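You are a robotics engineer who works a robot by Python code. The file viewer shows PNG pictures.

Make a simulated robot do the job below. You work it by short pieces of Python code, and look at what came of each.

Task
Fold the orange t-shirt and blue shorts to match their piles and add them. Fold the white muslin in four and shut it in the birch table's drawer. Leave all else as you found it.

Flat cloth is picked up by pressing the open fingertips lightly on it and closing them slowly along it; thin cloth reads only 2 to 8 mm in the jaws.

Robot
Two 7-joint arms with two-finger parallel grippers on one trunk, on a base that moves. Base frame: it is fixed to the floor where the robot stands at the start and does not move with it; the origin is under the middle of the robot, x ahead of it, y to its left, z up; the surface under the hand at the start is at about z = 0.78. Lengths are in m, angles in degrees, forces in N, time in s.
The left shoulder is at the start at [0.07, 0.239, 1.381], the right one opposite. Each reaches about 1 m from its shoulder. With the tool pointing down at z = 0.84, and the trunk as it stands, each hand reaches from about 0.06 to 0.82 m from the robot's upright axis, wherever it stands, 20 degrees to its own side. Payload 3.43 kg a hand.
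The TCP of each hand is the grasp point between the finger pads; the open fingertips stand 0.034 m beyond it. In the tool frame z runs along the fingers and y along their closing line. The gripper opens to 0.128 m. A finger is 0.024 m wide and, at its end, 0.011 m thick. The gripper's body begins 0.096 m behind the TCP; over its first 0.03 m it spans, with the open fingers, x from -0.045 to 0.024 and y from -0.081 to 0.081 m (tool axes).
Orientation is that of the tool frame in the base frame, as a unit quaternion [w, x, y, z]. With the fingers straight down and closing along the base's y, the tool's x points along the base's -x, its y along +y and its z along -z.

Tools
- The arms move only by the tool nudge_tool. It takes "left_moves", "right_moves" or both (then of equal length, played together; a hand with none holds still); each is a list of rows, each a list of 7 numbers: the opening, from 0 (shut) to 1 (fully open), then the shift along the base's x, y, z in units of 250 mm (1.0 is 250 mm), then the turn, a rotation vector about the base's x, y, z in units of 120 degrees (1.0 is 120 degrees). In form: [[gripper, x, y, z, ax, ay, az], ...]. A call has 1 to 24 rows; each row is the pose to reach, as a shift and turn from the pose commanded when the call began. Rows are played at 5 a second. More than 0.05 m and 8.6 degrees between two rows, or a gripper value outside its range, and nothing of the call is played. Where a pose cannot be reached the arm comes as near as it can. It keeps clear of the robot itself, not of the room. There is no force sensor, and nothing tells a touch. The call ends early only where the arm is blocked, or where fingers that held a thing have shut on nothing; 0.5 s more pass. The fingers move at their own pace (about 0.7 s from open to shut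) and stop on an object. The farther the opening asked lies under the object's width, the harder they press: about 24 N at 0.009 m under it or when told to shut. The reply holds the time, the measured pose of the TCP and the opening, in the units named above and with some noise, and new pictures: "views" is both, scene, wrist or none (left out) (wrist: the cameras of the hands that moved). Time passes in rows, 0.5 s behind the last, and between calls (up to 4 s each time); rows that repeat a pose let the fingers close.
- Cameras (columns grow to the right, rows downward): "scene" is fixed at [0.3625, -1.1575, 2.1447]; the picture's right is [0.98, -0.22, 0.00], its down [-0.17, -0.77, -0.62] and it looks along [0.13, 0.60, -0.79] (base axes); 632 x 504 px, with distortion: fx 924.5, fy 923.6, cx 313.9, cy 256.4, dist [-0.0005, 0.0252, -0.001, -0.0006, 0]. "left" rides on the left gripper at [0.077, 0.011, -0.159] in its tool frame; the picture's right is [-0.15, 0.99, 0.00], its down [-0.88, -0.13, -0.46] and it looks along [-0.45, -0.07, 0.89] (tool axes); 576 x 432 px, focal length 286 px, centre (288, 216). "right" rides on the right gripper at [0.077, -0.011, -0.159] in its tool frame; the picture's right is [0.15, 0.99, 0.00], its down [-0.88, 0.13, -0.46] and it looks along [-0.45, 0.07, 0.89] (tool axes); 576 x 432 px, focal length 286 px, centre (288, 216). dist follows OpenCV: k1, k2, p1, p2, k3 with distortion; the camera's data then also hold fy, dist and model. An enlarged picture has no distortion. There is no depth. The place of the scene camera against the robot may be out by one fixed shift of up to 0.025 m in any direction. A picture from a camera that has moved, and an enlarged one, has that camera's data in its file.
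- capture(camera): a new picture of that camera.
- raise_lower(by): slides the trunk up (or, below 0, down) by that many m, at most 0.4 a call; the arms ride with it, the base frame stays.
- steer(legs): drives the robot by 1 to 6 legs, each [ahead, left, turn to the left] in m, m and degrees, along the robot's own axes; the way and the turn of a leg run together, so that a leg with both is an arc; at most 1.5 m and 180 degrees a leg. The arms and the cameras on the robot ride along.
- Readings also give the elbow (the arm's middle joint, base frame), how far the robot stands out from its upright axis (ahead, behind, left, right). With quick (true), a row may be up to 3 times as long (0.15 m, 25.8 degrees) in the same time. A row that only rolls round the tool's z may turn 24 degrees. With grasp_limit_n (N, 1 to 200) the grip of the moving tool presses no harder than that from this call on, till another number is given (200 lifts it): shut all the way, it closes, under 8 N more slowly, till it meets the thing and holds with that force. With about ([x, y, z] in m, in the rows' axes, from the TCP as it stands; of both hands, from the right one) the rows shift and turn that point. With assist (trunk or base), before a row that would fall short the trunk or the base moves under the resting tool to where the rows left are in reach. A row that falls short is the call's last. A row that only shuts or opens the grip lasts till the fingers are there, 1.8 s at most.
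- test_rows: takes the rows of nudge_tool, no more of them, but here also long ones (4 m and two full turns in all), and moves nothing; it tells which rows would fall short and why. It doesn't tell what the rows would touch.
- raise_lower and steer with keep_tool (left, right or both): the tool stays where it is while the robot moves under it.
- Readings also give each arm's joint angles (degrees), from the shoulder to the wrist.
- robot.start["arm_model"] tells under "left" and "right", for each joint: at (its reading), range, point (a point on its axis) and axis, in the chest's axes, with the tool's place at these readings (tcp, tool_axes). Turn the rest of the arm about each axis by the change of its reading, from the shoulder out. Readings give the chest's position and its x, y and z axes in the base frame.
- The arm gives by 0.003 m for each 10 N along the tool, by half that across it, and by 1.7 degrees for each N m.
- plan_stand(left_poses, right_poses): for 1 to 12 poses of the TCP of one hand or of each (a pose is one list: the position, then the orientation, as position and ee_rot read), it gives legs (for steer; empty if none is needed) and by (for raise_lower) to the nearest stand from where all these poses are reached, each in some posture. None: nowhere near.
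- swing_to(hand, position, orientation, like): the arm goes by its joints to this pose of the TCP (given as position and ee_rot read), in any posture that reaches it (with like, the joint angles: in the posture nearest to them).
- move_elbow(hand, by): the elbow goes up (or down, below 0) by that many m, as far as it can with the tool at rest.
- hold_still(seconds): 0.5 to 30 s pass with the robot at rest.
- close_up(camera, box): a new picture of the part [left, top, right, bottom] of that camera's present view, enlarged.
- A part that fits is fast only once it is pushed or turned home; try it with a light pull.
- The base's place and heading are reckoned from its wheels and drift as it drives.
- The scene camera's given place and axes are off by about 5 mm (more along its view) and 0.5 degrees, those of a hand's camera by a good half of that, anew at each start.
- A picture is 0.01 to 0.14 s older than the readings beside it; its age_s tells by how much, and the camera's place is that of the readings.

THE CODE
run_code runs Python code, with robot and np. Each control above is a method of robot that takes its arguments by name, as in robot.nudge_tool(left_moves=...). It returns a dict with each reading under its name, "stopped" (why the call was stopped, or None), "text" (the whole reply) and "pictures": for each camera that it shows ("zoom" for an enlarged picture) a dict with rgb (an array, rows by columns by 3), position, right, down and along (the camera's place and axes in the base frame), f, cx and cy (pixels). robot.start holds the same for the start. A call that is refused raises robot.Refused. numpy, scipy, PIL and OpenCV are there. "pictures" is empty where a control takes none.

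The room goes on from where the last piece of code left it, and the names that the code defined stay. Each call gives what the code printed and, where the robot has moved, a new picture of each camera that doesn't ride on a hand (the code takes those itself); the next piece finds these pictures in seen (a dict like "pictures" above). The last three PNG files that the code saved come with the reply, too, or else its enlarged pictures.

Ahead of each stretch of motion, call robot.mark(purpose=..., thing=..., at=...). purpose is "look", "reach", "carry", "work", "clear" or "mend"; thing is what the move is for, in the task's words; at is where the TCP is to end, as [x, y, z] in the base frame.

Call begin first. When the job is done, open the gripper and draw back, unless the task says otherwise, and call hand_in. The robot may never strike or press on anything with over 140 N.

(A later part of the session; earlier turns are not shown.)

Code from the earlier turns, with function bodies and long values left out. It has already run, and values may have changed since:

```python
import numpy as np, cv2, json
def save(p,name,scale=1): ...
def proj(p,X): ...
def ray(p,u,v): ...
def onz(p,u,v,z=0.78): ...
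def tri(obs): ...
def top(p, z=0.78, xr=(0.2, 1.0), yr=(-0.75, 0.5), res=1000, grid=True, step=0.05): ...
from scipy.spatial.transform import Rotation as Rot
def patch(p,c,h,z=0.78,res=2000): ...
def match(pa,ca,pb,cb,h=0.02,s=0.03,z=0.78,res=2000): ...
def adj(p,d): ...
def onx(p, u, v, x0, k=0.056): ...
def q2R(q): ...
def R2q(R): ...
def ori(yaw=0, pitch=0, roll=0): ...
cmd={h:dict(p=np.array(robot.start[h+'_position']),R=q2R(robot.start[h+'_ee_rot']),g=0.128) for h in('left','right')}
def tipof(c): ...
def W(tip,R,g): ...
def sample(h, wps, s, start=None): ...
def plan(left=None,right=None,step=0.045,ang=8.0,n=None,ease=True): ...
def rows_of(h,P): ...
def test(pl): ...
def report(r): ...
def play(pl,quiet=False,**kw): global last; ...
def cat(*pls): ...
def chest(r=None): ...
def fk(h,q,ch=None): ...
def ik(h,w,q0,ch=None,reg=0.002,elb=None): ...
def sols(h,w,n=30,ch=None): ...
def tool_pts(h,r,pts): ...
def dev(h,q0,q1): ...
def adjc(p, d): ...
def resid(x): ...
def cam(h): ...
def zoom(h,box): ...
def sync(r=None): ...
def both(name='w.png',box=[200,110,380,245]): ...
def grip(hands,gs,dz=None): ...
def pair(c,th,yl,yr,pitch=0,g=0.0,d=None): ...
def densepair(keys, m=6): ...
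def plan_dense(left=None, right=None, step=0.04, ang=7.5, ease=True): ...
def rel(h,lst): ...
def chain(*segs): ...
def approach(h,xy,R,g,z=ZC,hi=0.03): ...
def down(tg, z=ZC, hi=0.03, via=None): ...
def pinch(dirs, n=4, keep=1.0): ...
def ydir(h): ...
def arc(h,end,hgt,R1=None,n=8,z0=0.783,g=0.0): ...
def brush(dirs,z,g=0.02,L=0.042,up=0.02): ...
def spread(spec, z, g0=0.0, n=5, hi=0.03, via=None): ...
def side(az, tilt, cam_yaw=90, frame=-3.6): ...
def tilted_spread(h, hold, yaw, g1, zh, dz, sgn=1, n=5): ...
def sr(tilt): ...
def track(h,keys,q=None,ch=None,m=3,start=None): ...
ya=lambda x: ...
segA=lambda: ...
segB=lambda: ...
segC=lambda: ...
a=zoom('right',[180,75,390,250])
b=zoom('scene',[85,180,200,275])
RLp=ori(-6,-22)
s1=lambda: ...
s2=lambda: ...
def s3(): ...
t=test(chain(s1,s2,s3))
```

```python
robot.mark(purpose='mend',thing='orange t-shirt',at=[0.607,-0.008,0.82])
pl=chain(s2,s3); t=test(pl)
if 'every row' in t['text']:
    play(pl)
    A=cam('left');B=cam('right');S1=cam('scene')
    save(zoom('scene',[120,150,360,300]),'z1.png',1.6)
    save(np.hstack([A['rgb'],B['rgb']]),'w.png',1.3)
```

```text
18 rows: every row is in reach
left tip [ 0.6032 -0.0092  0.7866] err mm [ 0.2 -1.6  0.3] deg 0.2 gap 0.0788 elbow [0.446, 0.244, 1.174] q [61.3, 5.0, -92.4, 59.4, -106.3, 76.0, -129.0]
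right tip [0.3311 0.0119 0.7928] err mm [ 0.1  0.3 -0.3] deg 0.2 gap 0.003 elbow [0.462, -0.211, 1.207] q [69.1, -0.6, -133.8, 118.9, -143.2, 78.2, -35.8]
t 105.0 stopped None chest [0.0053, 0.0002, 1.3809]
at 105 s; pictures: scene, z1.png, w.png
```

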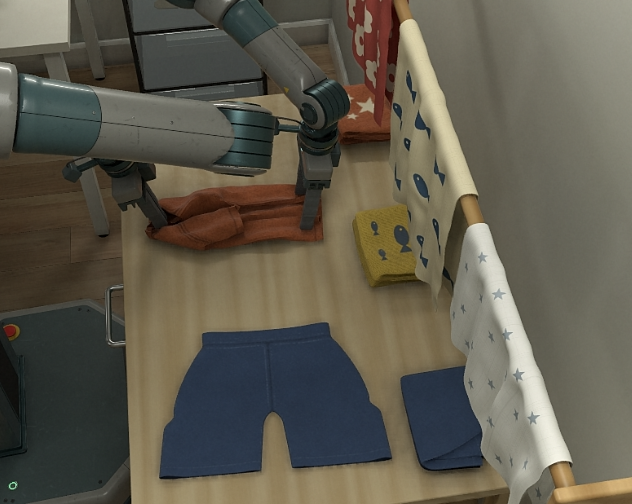

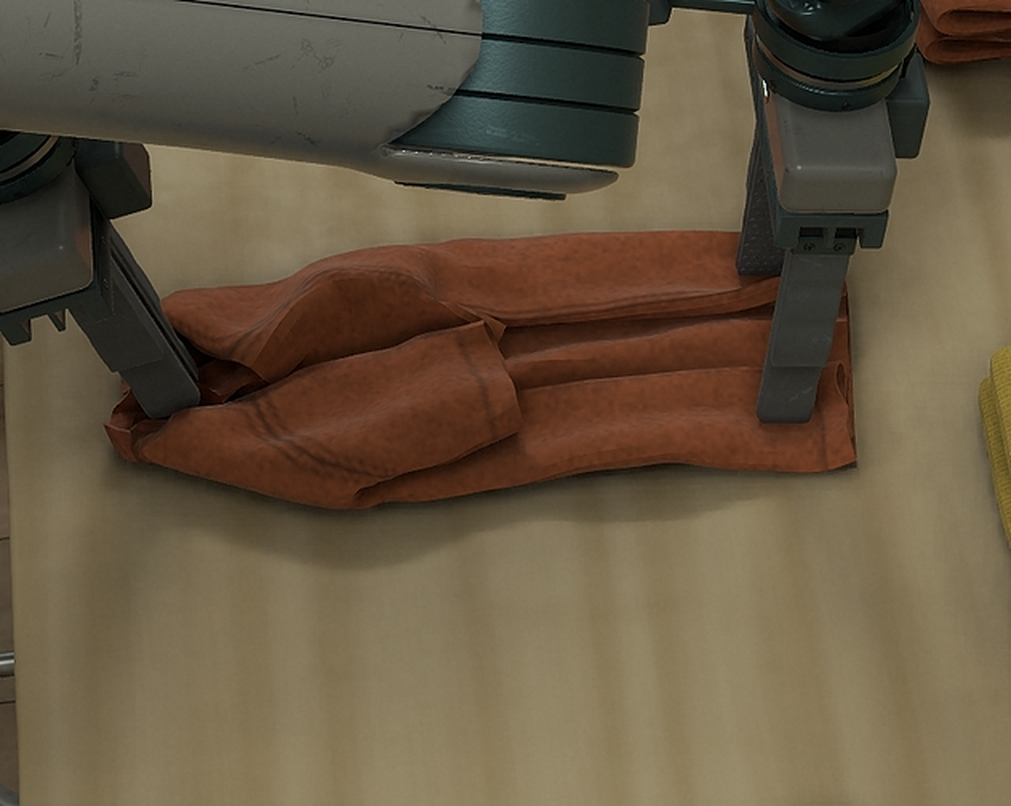

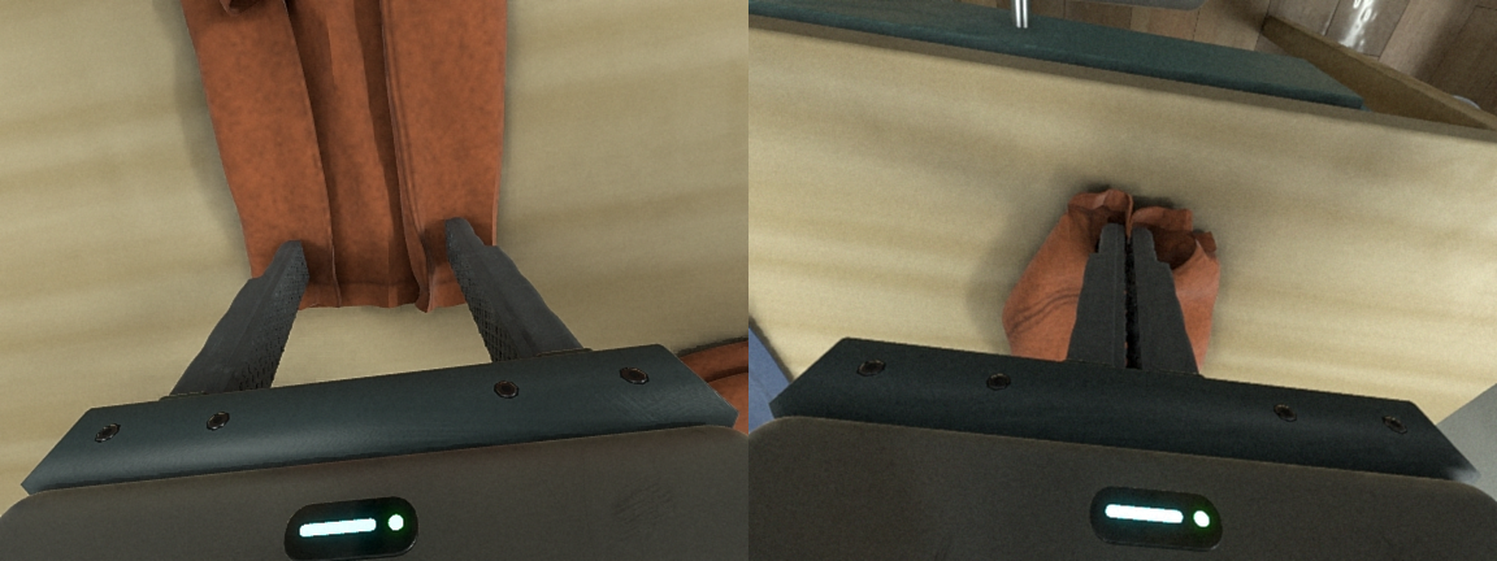

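```python
Rs_=ori(-4,8)
pl=chain(lambda:dict(right=[W([0.331,0.012,0.788],Rs_,0.0)]+[W([0.331,0.012,z],Rs_,g) for g,z in[(0.015,0.786),(0.03,0.785),(0.046,0.7845),(0.062,0.7845),(0.078,0.7845),(0.094,0.7845),(0.10,0.7845),(0.09,0.80)]]),
         lambda:plan(right=[W([0.335,0.012,0.84],ori(-4,4),0.08),W([0.37,0.0,0.89],ori(-4,0),0.08)],left=[W([0.60,-0.008,0.83],ori(-6,-8),0.08),W([0.575,0.02,0.89],ori(-4,-15),0.08)]))
t=test(pl)
if 'every row' in t['text']:
    robot.mark(purpose='mend',thing='orange t-shirt',at=[0.331,0.012,0.819])
    play(pl)
    A=cam('left');B=cam('right');S1=cam('scene')
    save(zoom('scene',[120,150,360,300]),'z1.png',1.6)
    save(np.hstack([A['rgb'],B['rgb']]),'w.png',1.3)
    save(np.hstack([top(p,0.788,(0.26,0.68),(-0.15,0.16),1900,step=0.02) for p in (A,B)]),'t.png')
```

```text
13 rows: every row is in reach
left tip [0.5752 0.0202 0.8893] err mm [ 0.2  0.3 -0.7] deg 0.2 gap 0.0788 elbow [0.463, 0.302, 1.219] q [67.6, 12.7, -88.8, 74.4, -97.1, 87.4, -122.2]
right tip [3.707e-01 4.000e-04 8.897e-01] err mm [ 0.6  0.5 -0.3] deg 0.2 gap 0.0802 elbow [0.492, -0.277, 1.308] q [82.6, 8.6, -122.1, 121.4, -115.6, 66.8, -55.9]
t 109.2 stopped None chest [0.0062, 0.0002, 1.3803]
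at 109 s; pictures: scene, z1.png, w.png, t.png
```

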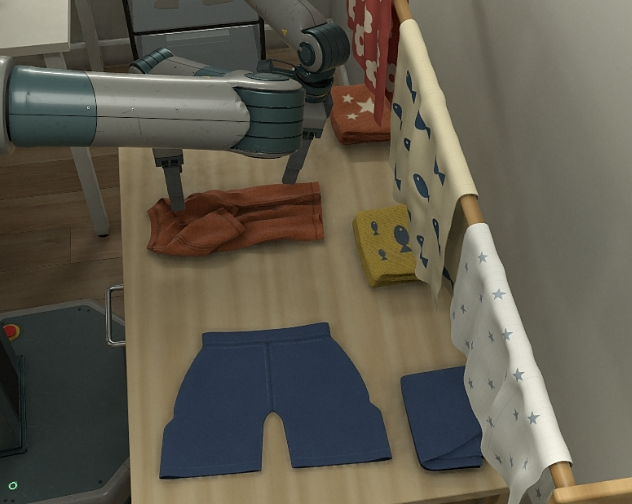

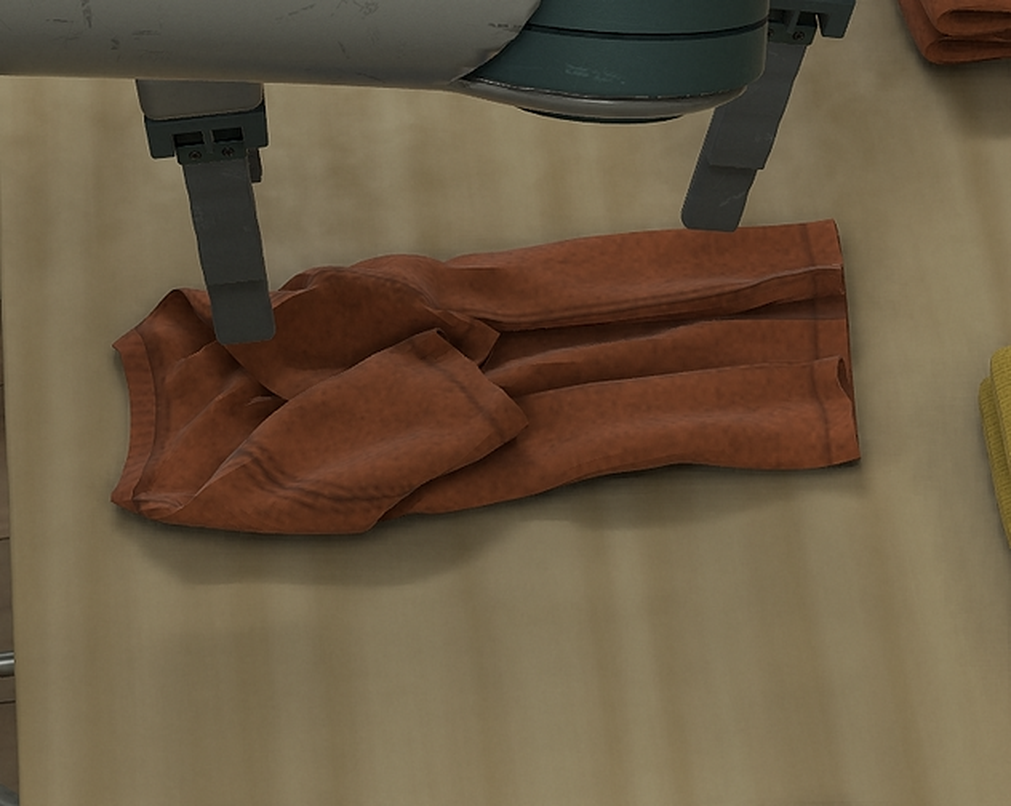

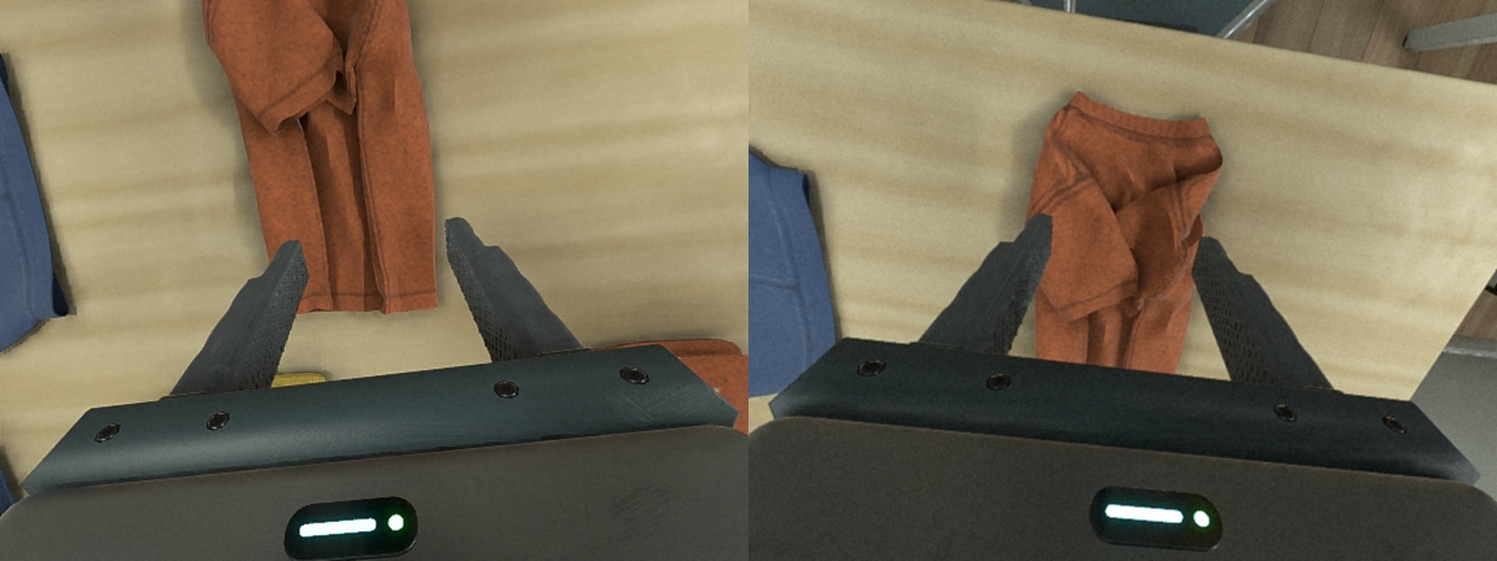

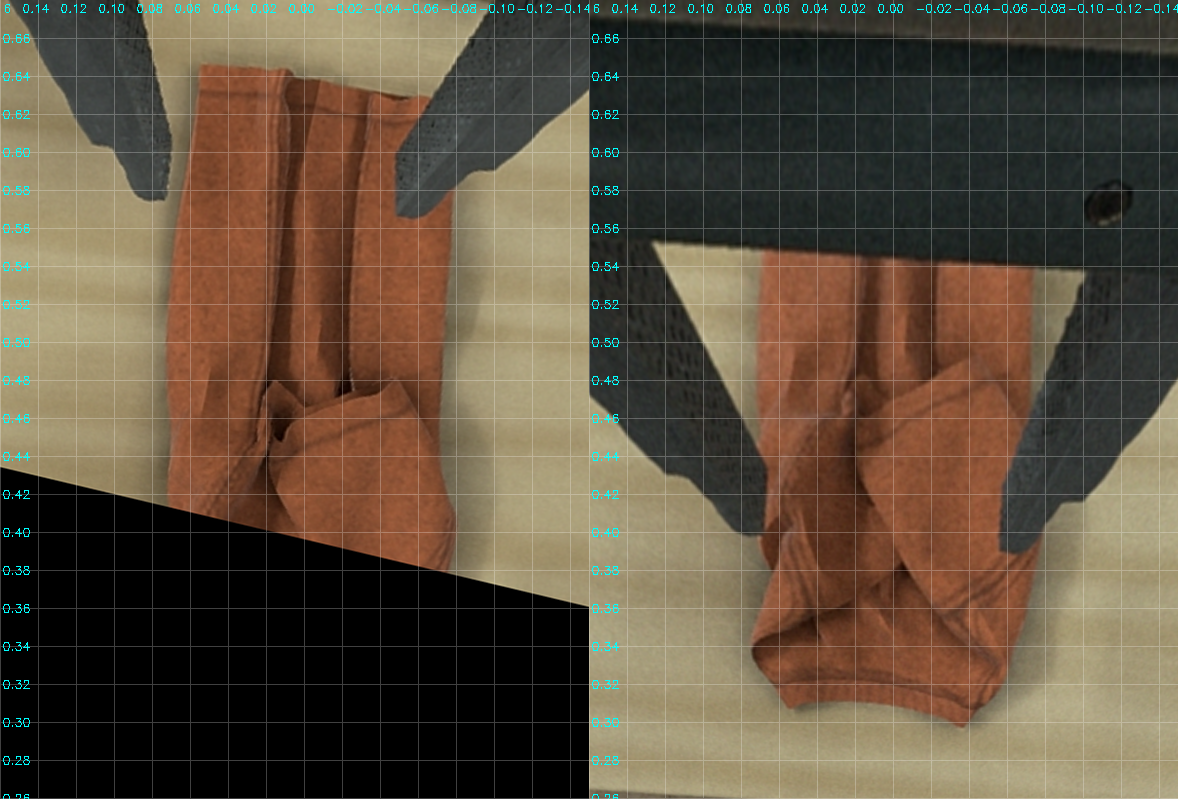

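```python
za=zoom('left',[150,0,350,150]);zb=zoom('right',[185,60,385,260]);zs=zoom('scene',[140,175,270,270])
save(za,'z1.png',2);save(zb,'z2.png',2);save(zs,'z3.png',2)
```

```text
at 109 s; pictures: z1.png, z2.png, z3.png
```

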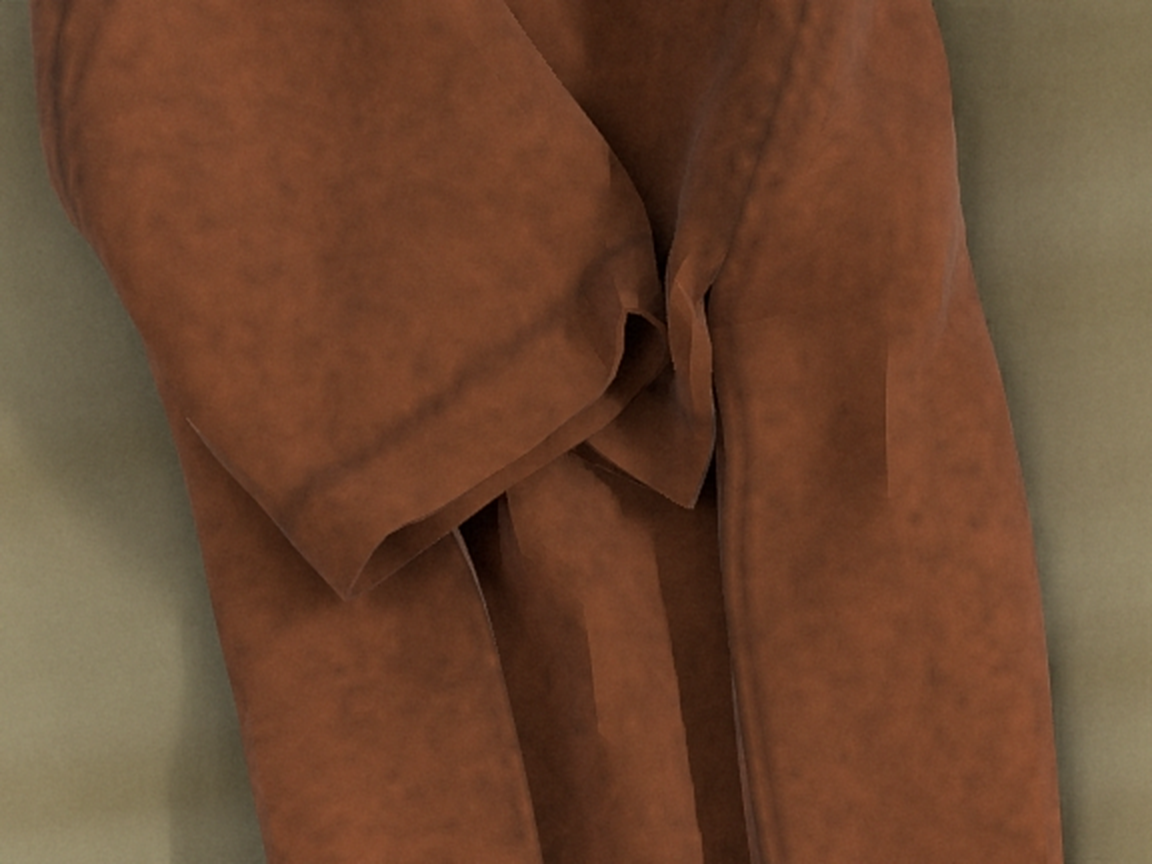

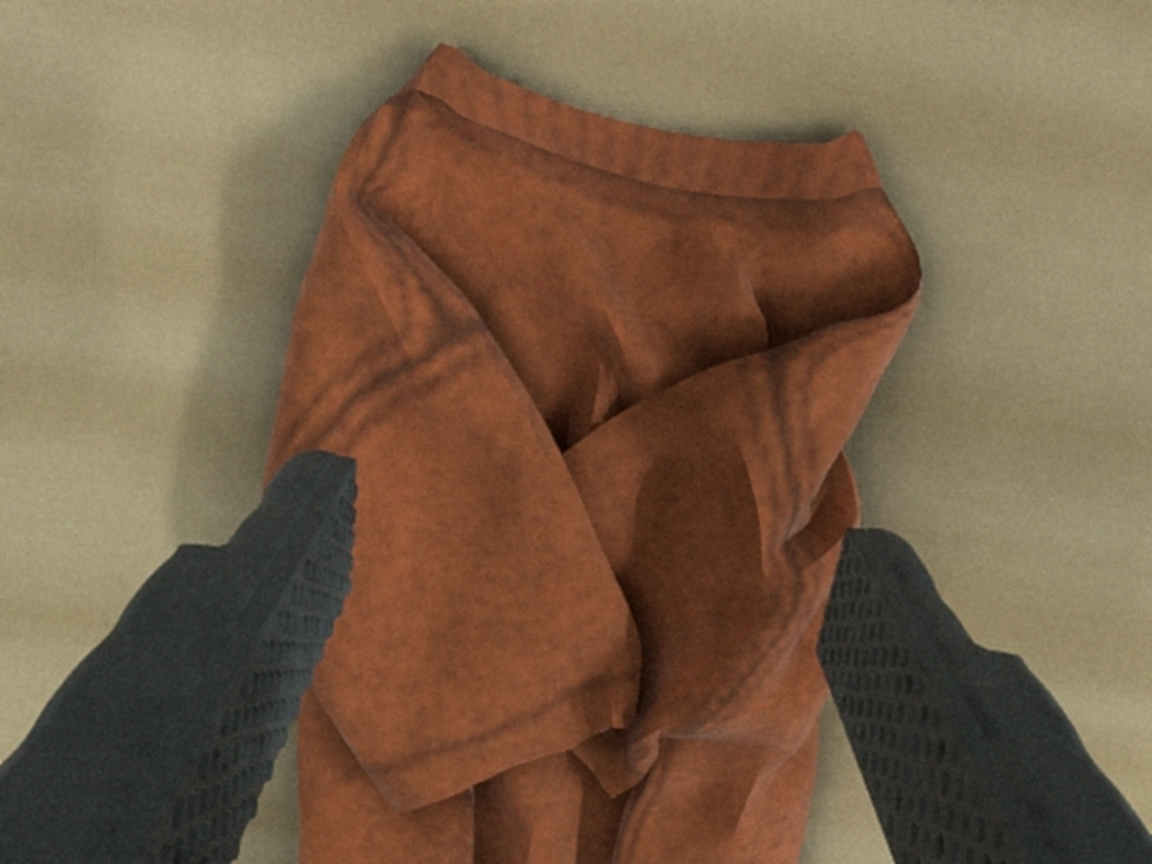

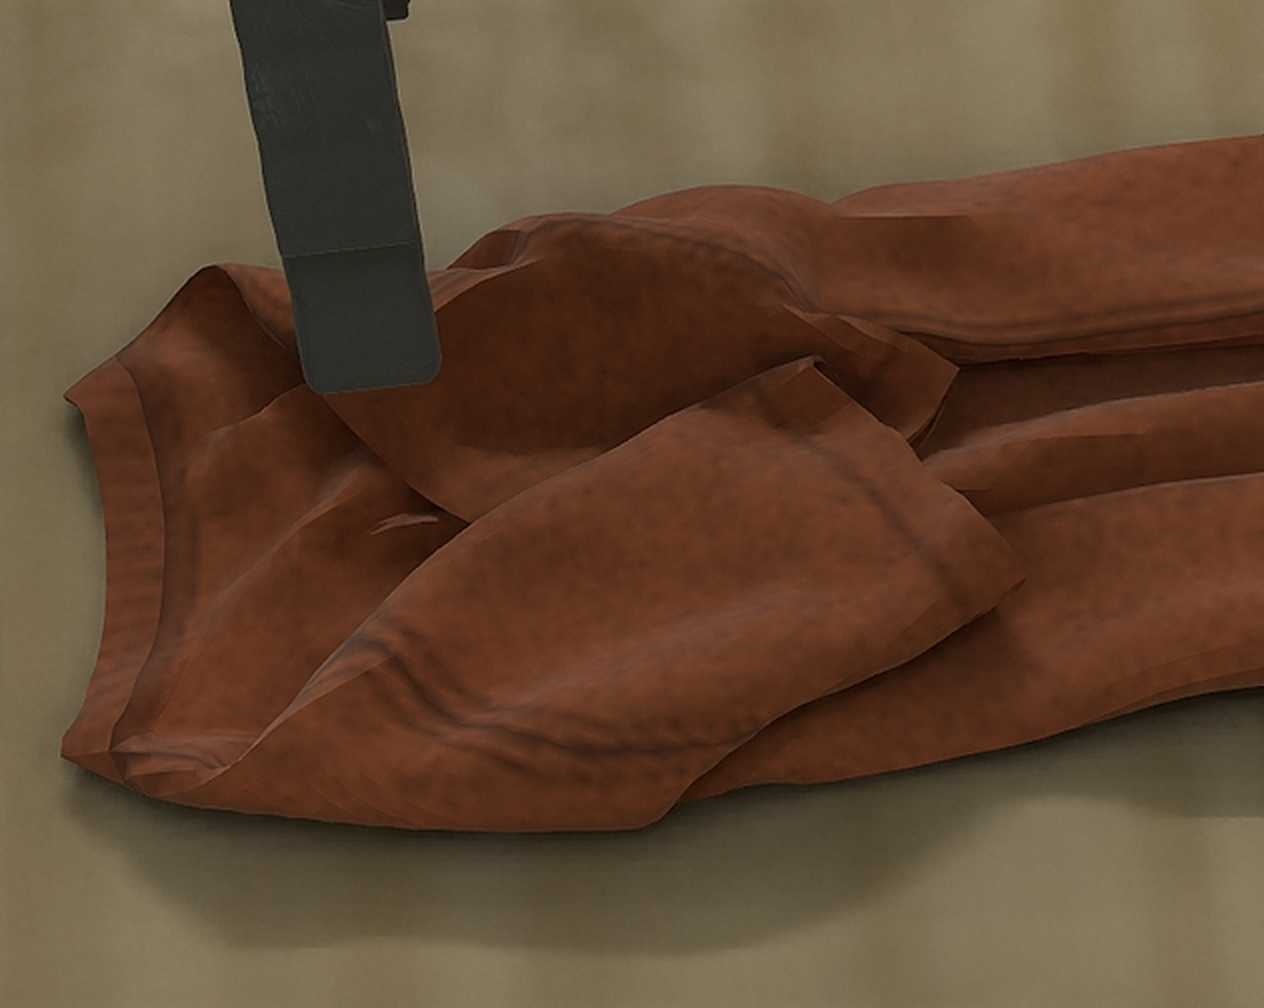

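```python
def T3(*o): 
    X,e=tri([(p,u/s,v/s) for p,u,v,s in o]); print(X.round(4),np.round(e,4)); return X
T3((za,630,312,2),(zb,622,725,2),(zs,812,357,2))
T3((za,346,598,2),(zb,405,810,2),(zs,1026,580,2))
T3((za,694,508,2),(zb,613,798,2),(zs,958,368,2))
T3((zb,483,325,2),(zs,372,618,2))
T3((zb,745,360,2),(zs,305,385,2))
T3((zb,783,545,2),(zs,545,218,2))
T3((zb,443,44,2),(zs,62,752,2));T3((zb,858,131,2),(zs,65,397,2));T3((zb,920,280,2),(zs,215,266,2))
T3((za,712,285,2),(zb,660,738,2),(zs,812,312,2))
```

```text
[0.4528 0.0151 0.8026] [0.0012 0.0012 0.0004]
[ 0.4852 -0.0434  0.7976] [0.0019 0.003  0.0016]
[0.4818 0.0166 0.7912] [0.0002 0.0004 0.0004]
[ 0.3578 -0.0241  0.7918] [0.003 0.003]
[0.3562 0.0359 0.7957] [0.001 0.001]
[0.4022 0.0519 0.8096] [0.0058 0.0058]
[ 0.298  -0.0362  0.7834] [0.0003 0.0003]
[0.308  0.0571 0.7791] [0.0002 0.0002]
[0.3395 0.0756 0.7888] [0.0021 0.0021]
[0.454  0.0267 0.8041] [0.0018 0.0006 0.0014]
at 109 s; pictures: none, as the robot has not moved
```

```python
sync()
def held_pose(hold,yaw,g,zB,dz,sgn=1):
    # pad edge of the still finger at hold/zB; the other finger (sgn*tool y) is dz higher
    tilt=np.degrees(np.arcsin(np.clip(dz/(g+0.008),-0.25,0.25)))
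    R=Rot.from_rotvec([0,0,np.radians(yaw)])*ori(0,0,sgn*tilt); y=R.apply([0,1,0])*sgn
    return W(np.array([*hold,zB])+y*g/2,R,g)
hold=(0.443,-0.027)
w=held_pose(hold,-60,0.038,0.7925,-0.003); t0=tipof(w)
pl=chain(lambda:plan(right=[W(t0+[-0.01,0,0.05],ori(-48),0.045),W(t0+[0,0,0.012],w['R'],0.038)],left=[W([0.53,0.14,0.89],ori(0,-8,-10),0.06),W([0.47,0.19,0.88],ori(10,0,-22),0.04)]),
         lambda:dict(right=[W(t0+[0,0,0.005],w['R'],0.038),w]))
t=test(pl)
if 'every row' in t['text']:
    robot.mark(purpose='mend',thing='orange t-shirt',at=[float(v) for v in w['p']])
    play(pl)
    A=cam('left');B=cam('right');S1=cam('scene')
    save(np.hstack([zoom('left',[60,30,300,210])['rgb'],zoom('right',[200,110,380,245])['rgb']]),'w.png',1.3)
    save(zoom('scene',[140,175,270,270]),'z1.png',1.5)
```

```text
11 rows: every row is in reach
left tip [0.4704 0.1899 0.8803] err mm [ 0.4 -0.   0.3] deg 0.1 gap 0.04 elbow [0.292, 0.568, 1.214] q [52.2, 54.2, -82.3, 115.5, -108.7, 59.4, -111.5]
right tip [ 0.459  -0.0173  0.7914] err mm [-0.2  0.3  0.1] deg 0.4 gap 0.0381 elbow [0.465, -0.306, 1.225] q [70.5, 12.8, -116.5, 96.7, -111.3, 65.4, -27.2]
t 112.9 stopped None chest [0.0053, 0.0017, 1.3799]
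at 113 s; pictures: scene, w.png, z1.png
```

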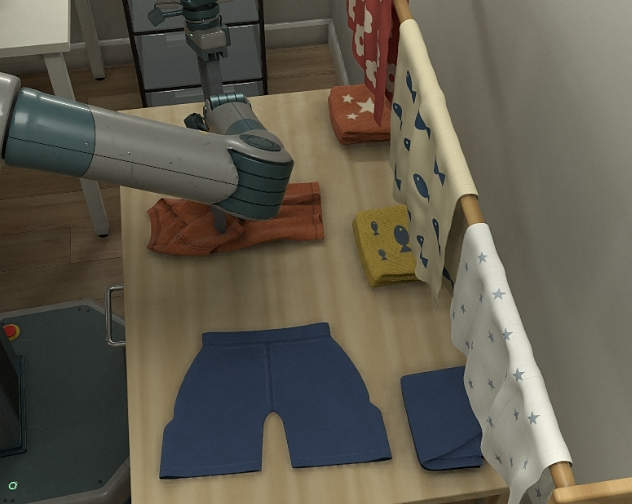

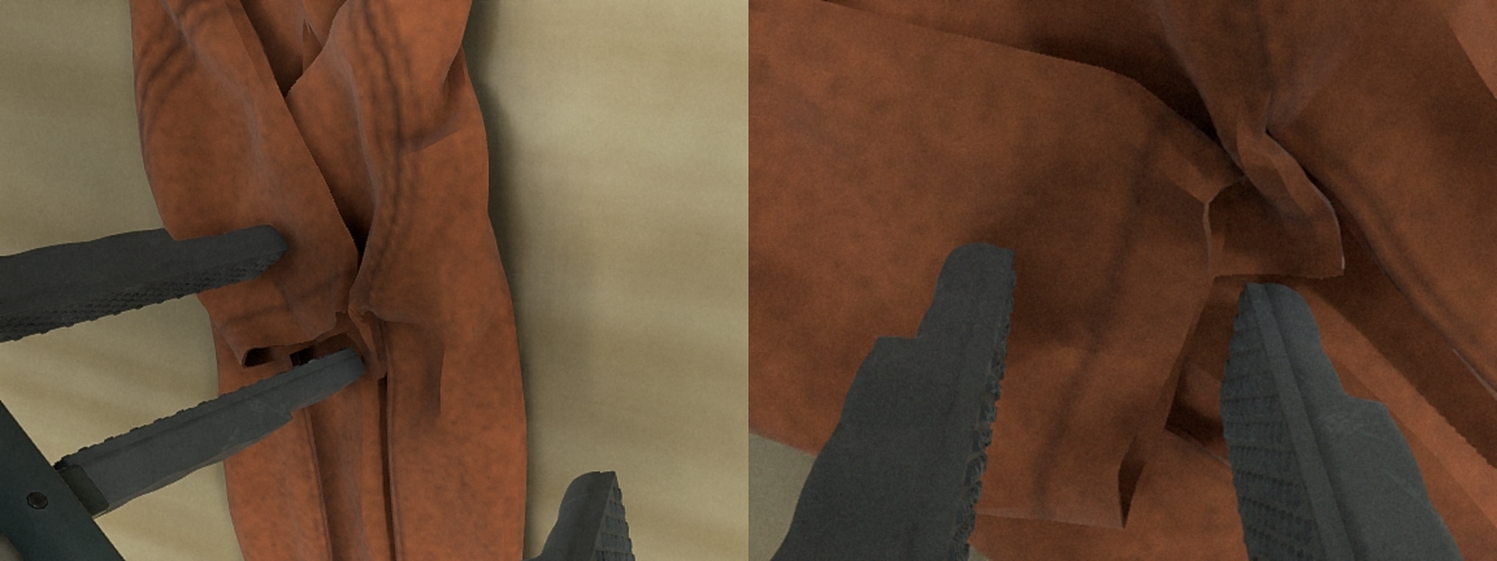

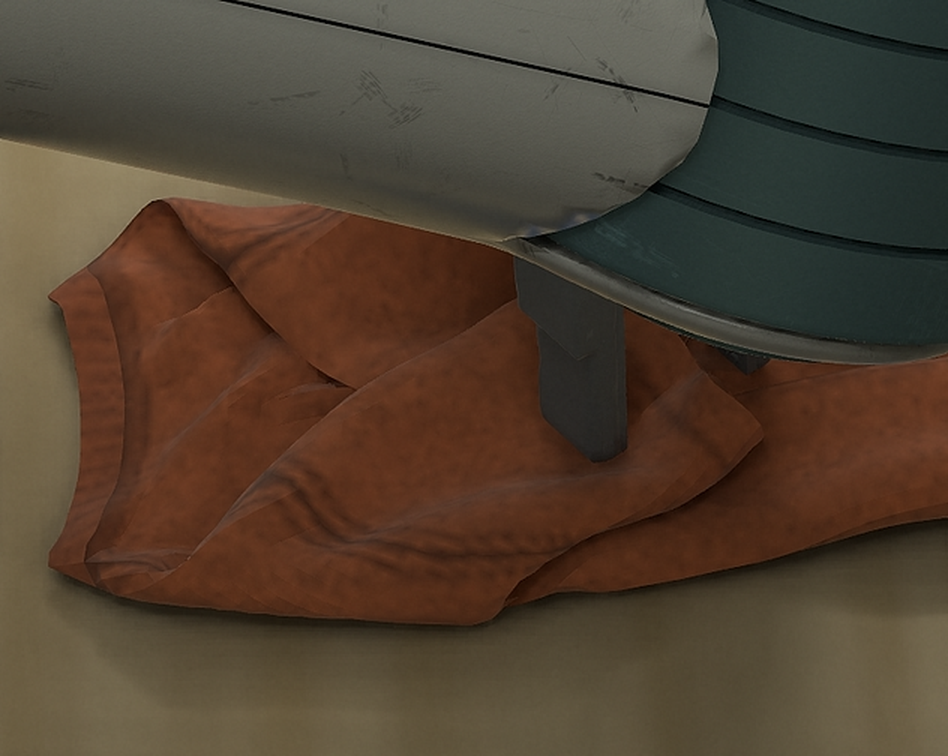

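```python
rows=[held_pose(hold,-60,max(g,0.005),0.7912,-0.0008) for g in(0.031,0.024,0.017,0.009,0.0)]
rows[-1]['g']=0.0
robot.mark(purpose='mend',thing='orange t-shirt',at=[float(v) for v in rows[-1]['p']])
r=play(dict(right=rows))
if r['right_finger_gap']>0.0015:
    t0=tipof(cmd['right']); play(plan(right=[W(t0+[-0.008,-0.012,0.035],ori(-45),0)],step=0.02,ang=6))
save(np.hstack([zoom('left',[60,30,300,210])['rgb'],zoom('right',[170,70,410,250])['rgb']]),'w.png',1.3)
save(zoom('scene',[140,175,270,270]),'z1.png',1.5)
```

```text
left tip [0.4705 0.1898 0.8803] err mm [ 0.5 -0.1  0.3] deg 0.1 gap 0.04 elbow [0.292, 0.568, 1.215] q [52.2, 54.2, -82.3, 115.4, -108.7, 59.4, -111.5]
right tip [ 0.4453 -0.0255  0.7915] err mm [0.1 0.2 0.4] deg 0.1 gap 0.0043 elbow [0.464, -0.314, 1.228] q [70.8, 13.8, -118.0, 100.0, -113.4, 64.6, -24.2]
t 114.4 stopped None chest [0.0053, 0.0017, 1.3806]
left tip [0.4705 0.1898 0.8803] err mm [ 0.5 -0.1  0.3] deg 0.1 gap 0.04 elbow [0.291, 0.568, 1.215] q [52.2, 54.2, -82.3, 115.4, -108.7, 59.4, -111.5]
right tip [ 0.4362 -0.0383  0.826 ] err mm [-0.9 -0.4 -0. ] deg 0.3 gap 0.0043 elbow [0.47, -0.335, 1.258] q [75.1, 16.6, -120.0, 109.2, -117.3, 64.3, -32.2]
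t 116.1 stopped None chest [0.0052, 0.0016, 1.3806]
at 116 s; pictures: scene, w.png, z1.png
```

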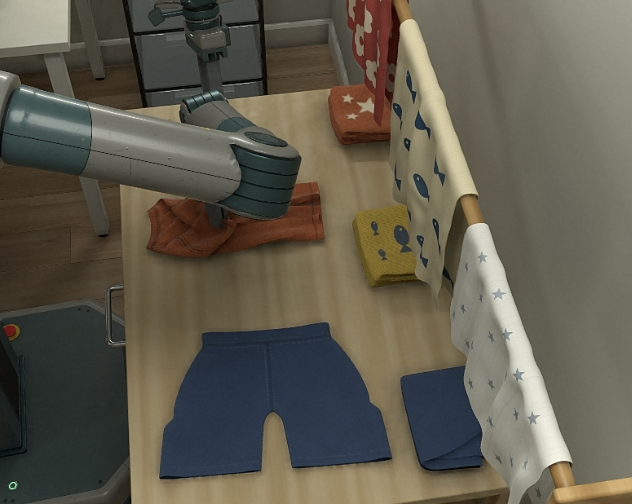

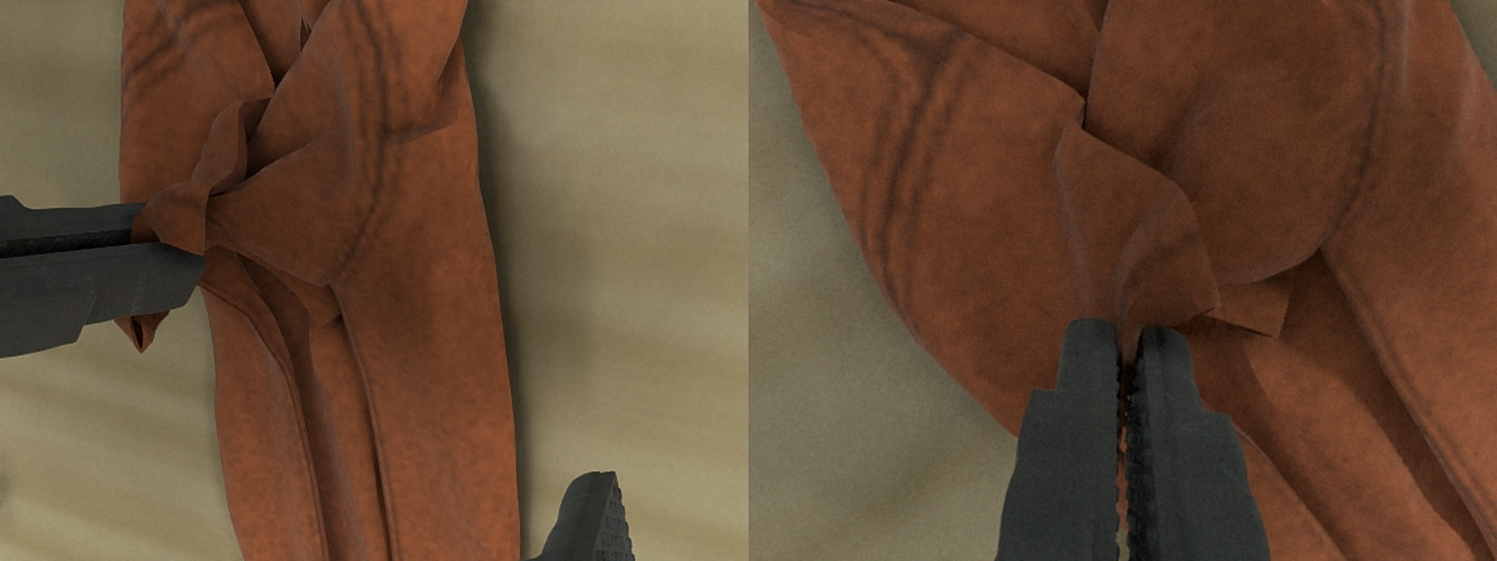

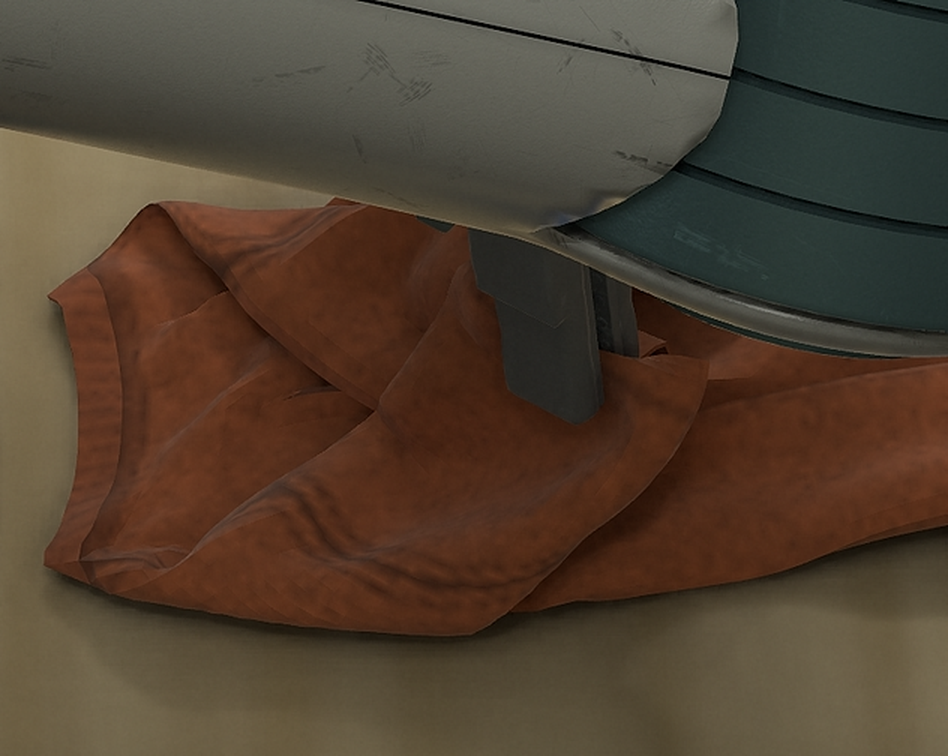

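```python
play(plan(right=[W([0.415,-0.068,0.85],ori(-15),0)],step=0.02,ang=7))
save(np.hstack([zoom('left',[30,30,300,232])['rgb'],zoom('right',[150,50,430,260])['rgb']]),'w.png',1.3)
save(zoom('scene',[140,175,270,270]),'z1.png',1.5)
```

```text
left tip [0.4706 0.1898 0.8804] err mm [ 0.6 -0.1  0.4] deg 0.1 gap 0.04 elbow [0.292, 0.568, 1.214] q [52.2, 54.2, -82.3, 115.5, -108.6, 59.4, -111.5]
right tip [ 0.4147 -0.0682  0.8505] err mm [-0.3 -0.1  0.5] deg 0.1 gap 0.0043 elbow [0.478, -0.349, 1.3] q [81.5, 18.3, -126.2, 117.4, -118.2, 60.9, -55.6]
t 118.0 stopped None chest [0.0052, 0.0014, 1.38]
at 119 s; pictures: scene, w.png, z1.png
```

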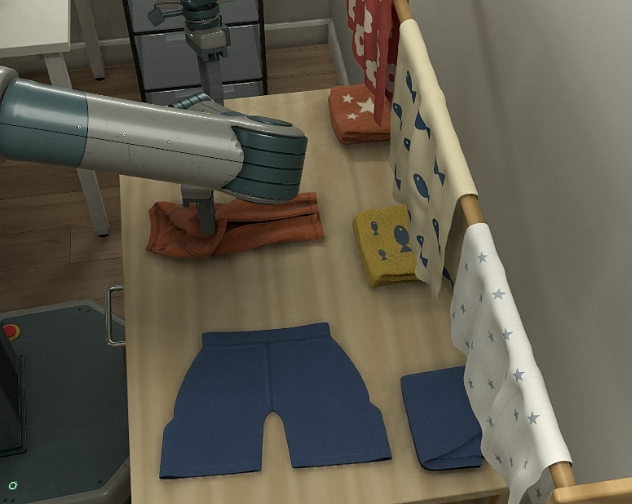

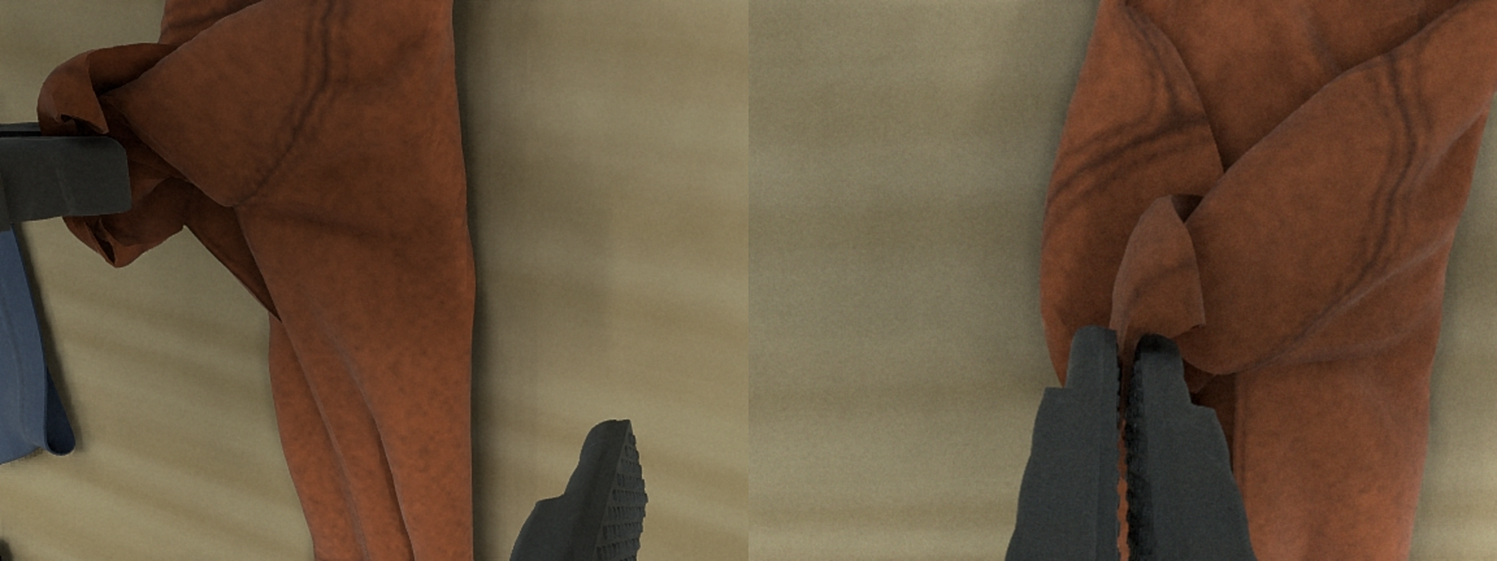

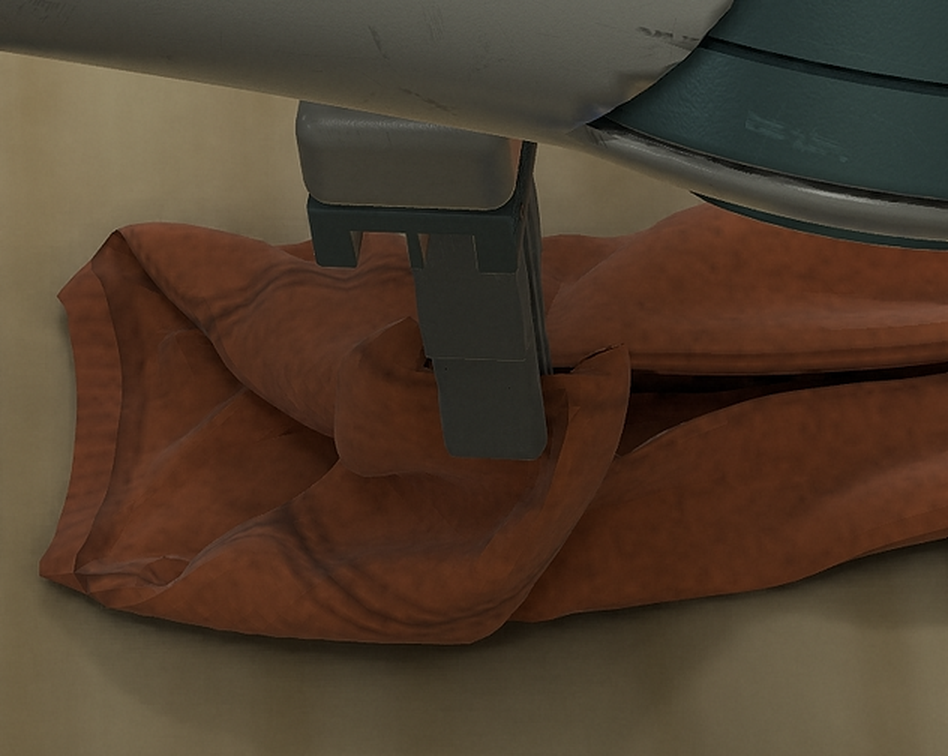

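```python
Rp=ori(10,0,-32)
p1=down({'left':((0.425,0.046),Rp,0.0,0.7895)},hi=0.04)
t=test(p1)
if 'every row' in t['text']:
    robot.mark(purpose='mend',thing='orange t-shirt',at=[0.425,0.064,0.818])
    play(p1)
    robot.mark(purpose='mend',thing='orange t-shirt',at=[0.41,-0.11,0.88])
    play(plan(right=[W([0.41,-0.105,0.845],ori(0),0)],step=0.012,ang=7),grasp_limit_n=2)
save(np.hstack([cam('left')['rgb'],zoom('right',[150,50,430,260])['rgb']]),'w.png',1.3)
save(zoom('scene',[140,175,290,290]),'z1.png',1.5)
```

```text
8 rows: every row is in reach
left tip [0.4248 0.0449 0.7899] err mm [-0.3 -1.1  0.5] deg 0.2 gap 0.0 elbow [0.297, 0.488, 1.114] q [39.9, 39.7, -83.9, 108.7, -122.7, 47.9, -104.1]
right tip [ 0.4148 -0.069   0.8504] err mm [-0.1 -0.9  0.4] deg 0.2 gap 0.0043 elbow [0.478, -0.349, 1.3] q [81.5, 18.3, -126.3, 117.3, -118.1, 60.8, -55.8]
t 121.0 stopped None chest [0.005, 0.0008, 1.38]
left tip [0.425  0.0446 0.79  ] err mm [-0.1 -1.4  0.6] deg 0.2 gap 0.0 elbow [0.297, 0.488, 1.114] q [39.8, 39.7, -83.9, 108.6, -122.8, 47.8, -104.2]
right tip [ 0.4098 -0.1061  0.845 ] err mm [-0.2 -1.   0. ] deg 0.1 gap 0.0054 elbow [0.463, -0.389, 1.293] q [80.1, 23.9, -126.5, 119.7, -121.4, 61.4, -72.9]
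t 122.6 stopped None chest [0.005, 0.0005, 1.3809]
at 124 s; pictures: scene, w.png, z1.png
```

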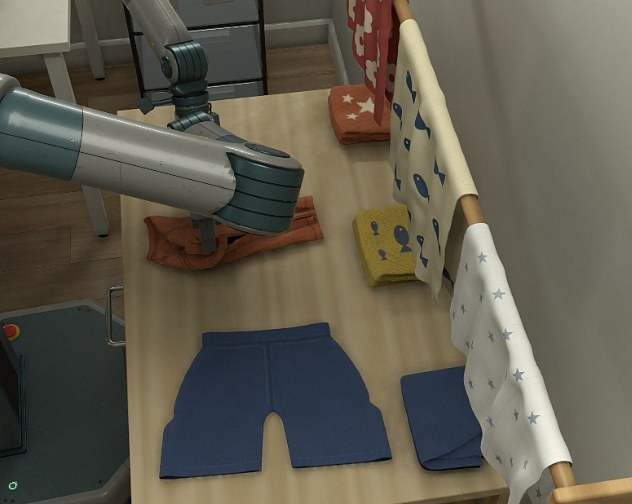

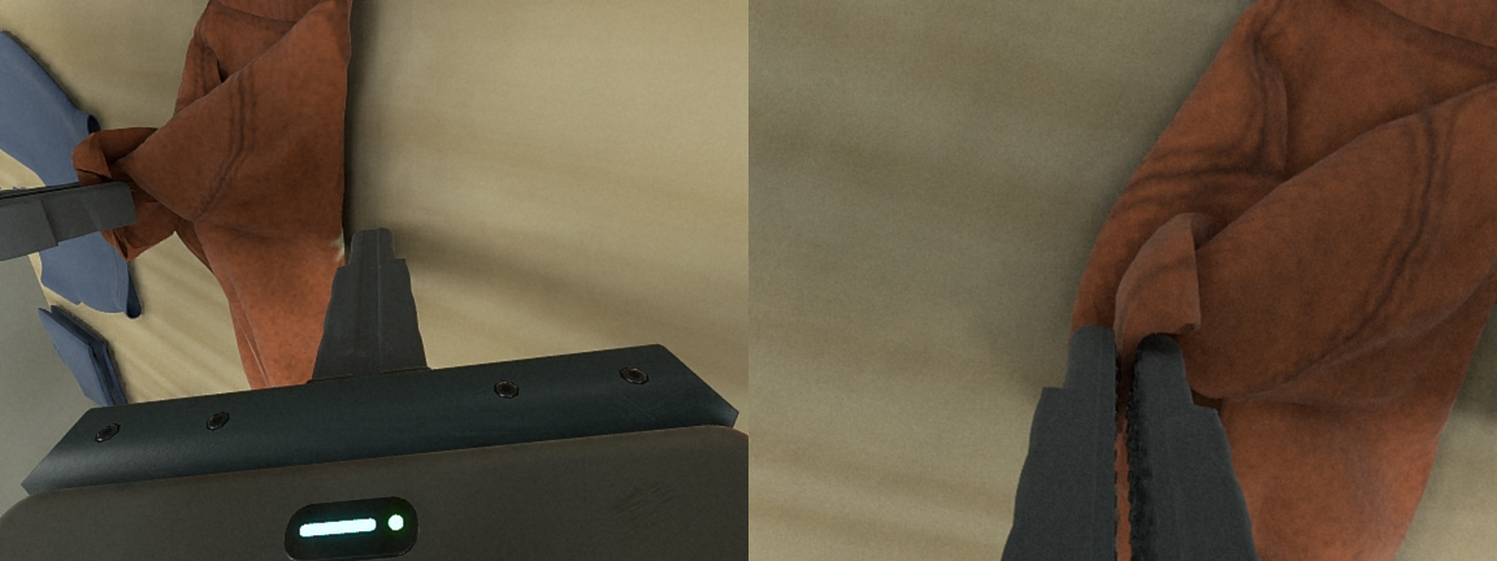

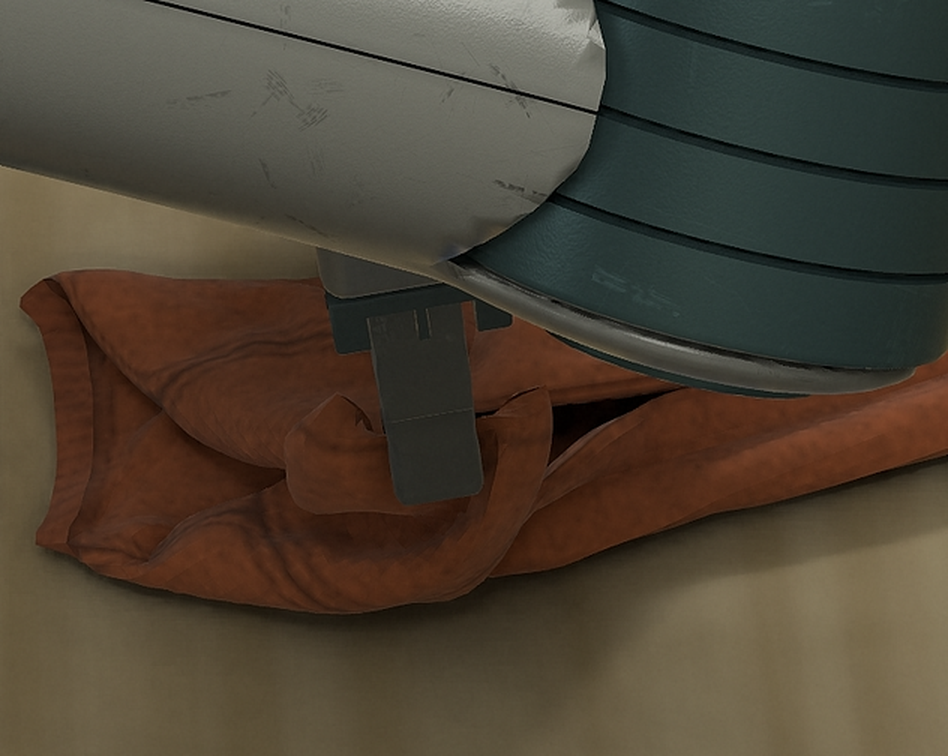

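```python
pl=chain(lambda:dict(right=rel('right',[([0,0,0],0.015),([0,-0.008,0],0.03),([0,-0.018,0.012],0.04)]),left=rel('left',[([0,0.002,0.005],0.0),([0,0.006,0.015],0.0),([0,0.012,0.03],0.012)])),
         lambda:plan(right=[W([0.41,-0.15,0.90],ori(0,0,10),0.04)],left=[W([0.43,0.07,0.87],ori(10,0,-25),0.035)]))
robot.mark(purpose='mend',thing='orange t-shirt',at=[0.41,-0.155,0.93])
play(pl,grasp_limit_n=200)
A=cam('left');B=cam('right');S1=cam('scene')
za=zoom('left',[100,0,380,210]);zb=zoom('right',[240,70,480,250]);zs=zoom('scene',[130,180,340,290])
save(np.hstack([za['rgb'],zb['rgb']]),'w.png',1.4);save(zs,'z1.png',1.8)
save(np.hstack([top(p,0.788,(0.26,0.68),(-0.17,0.14),1900,step=0.02) for p in (A,B)]),'t.png')
```

```text
left tip [0.4305 0.0692 0.8709] err mm [ 0.3 -0.8  0.9] deg 0.4 gap 0.0348 elbow [0.322, 0.504, 1.155] q [47.3, 42.3, -82.2, 120.0, -121.9, 62.4, -94.9]
right tip [ 0.4094 -0.1505  0.9004] err mm [-0.7 -0.5  0.4] deg 0.1 gap 0.0402 elbow [0.412, -0.494, 1.331] q [84.7, 40.0, -125.1, 128.6, -121.5, 53.9, -82.1]
t 125.7 stopped None chest [0.0049, 0.0002, 1.3812]
at 126 s; pictures: scene, w.png, z1.png, t.png
```

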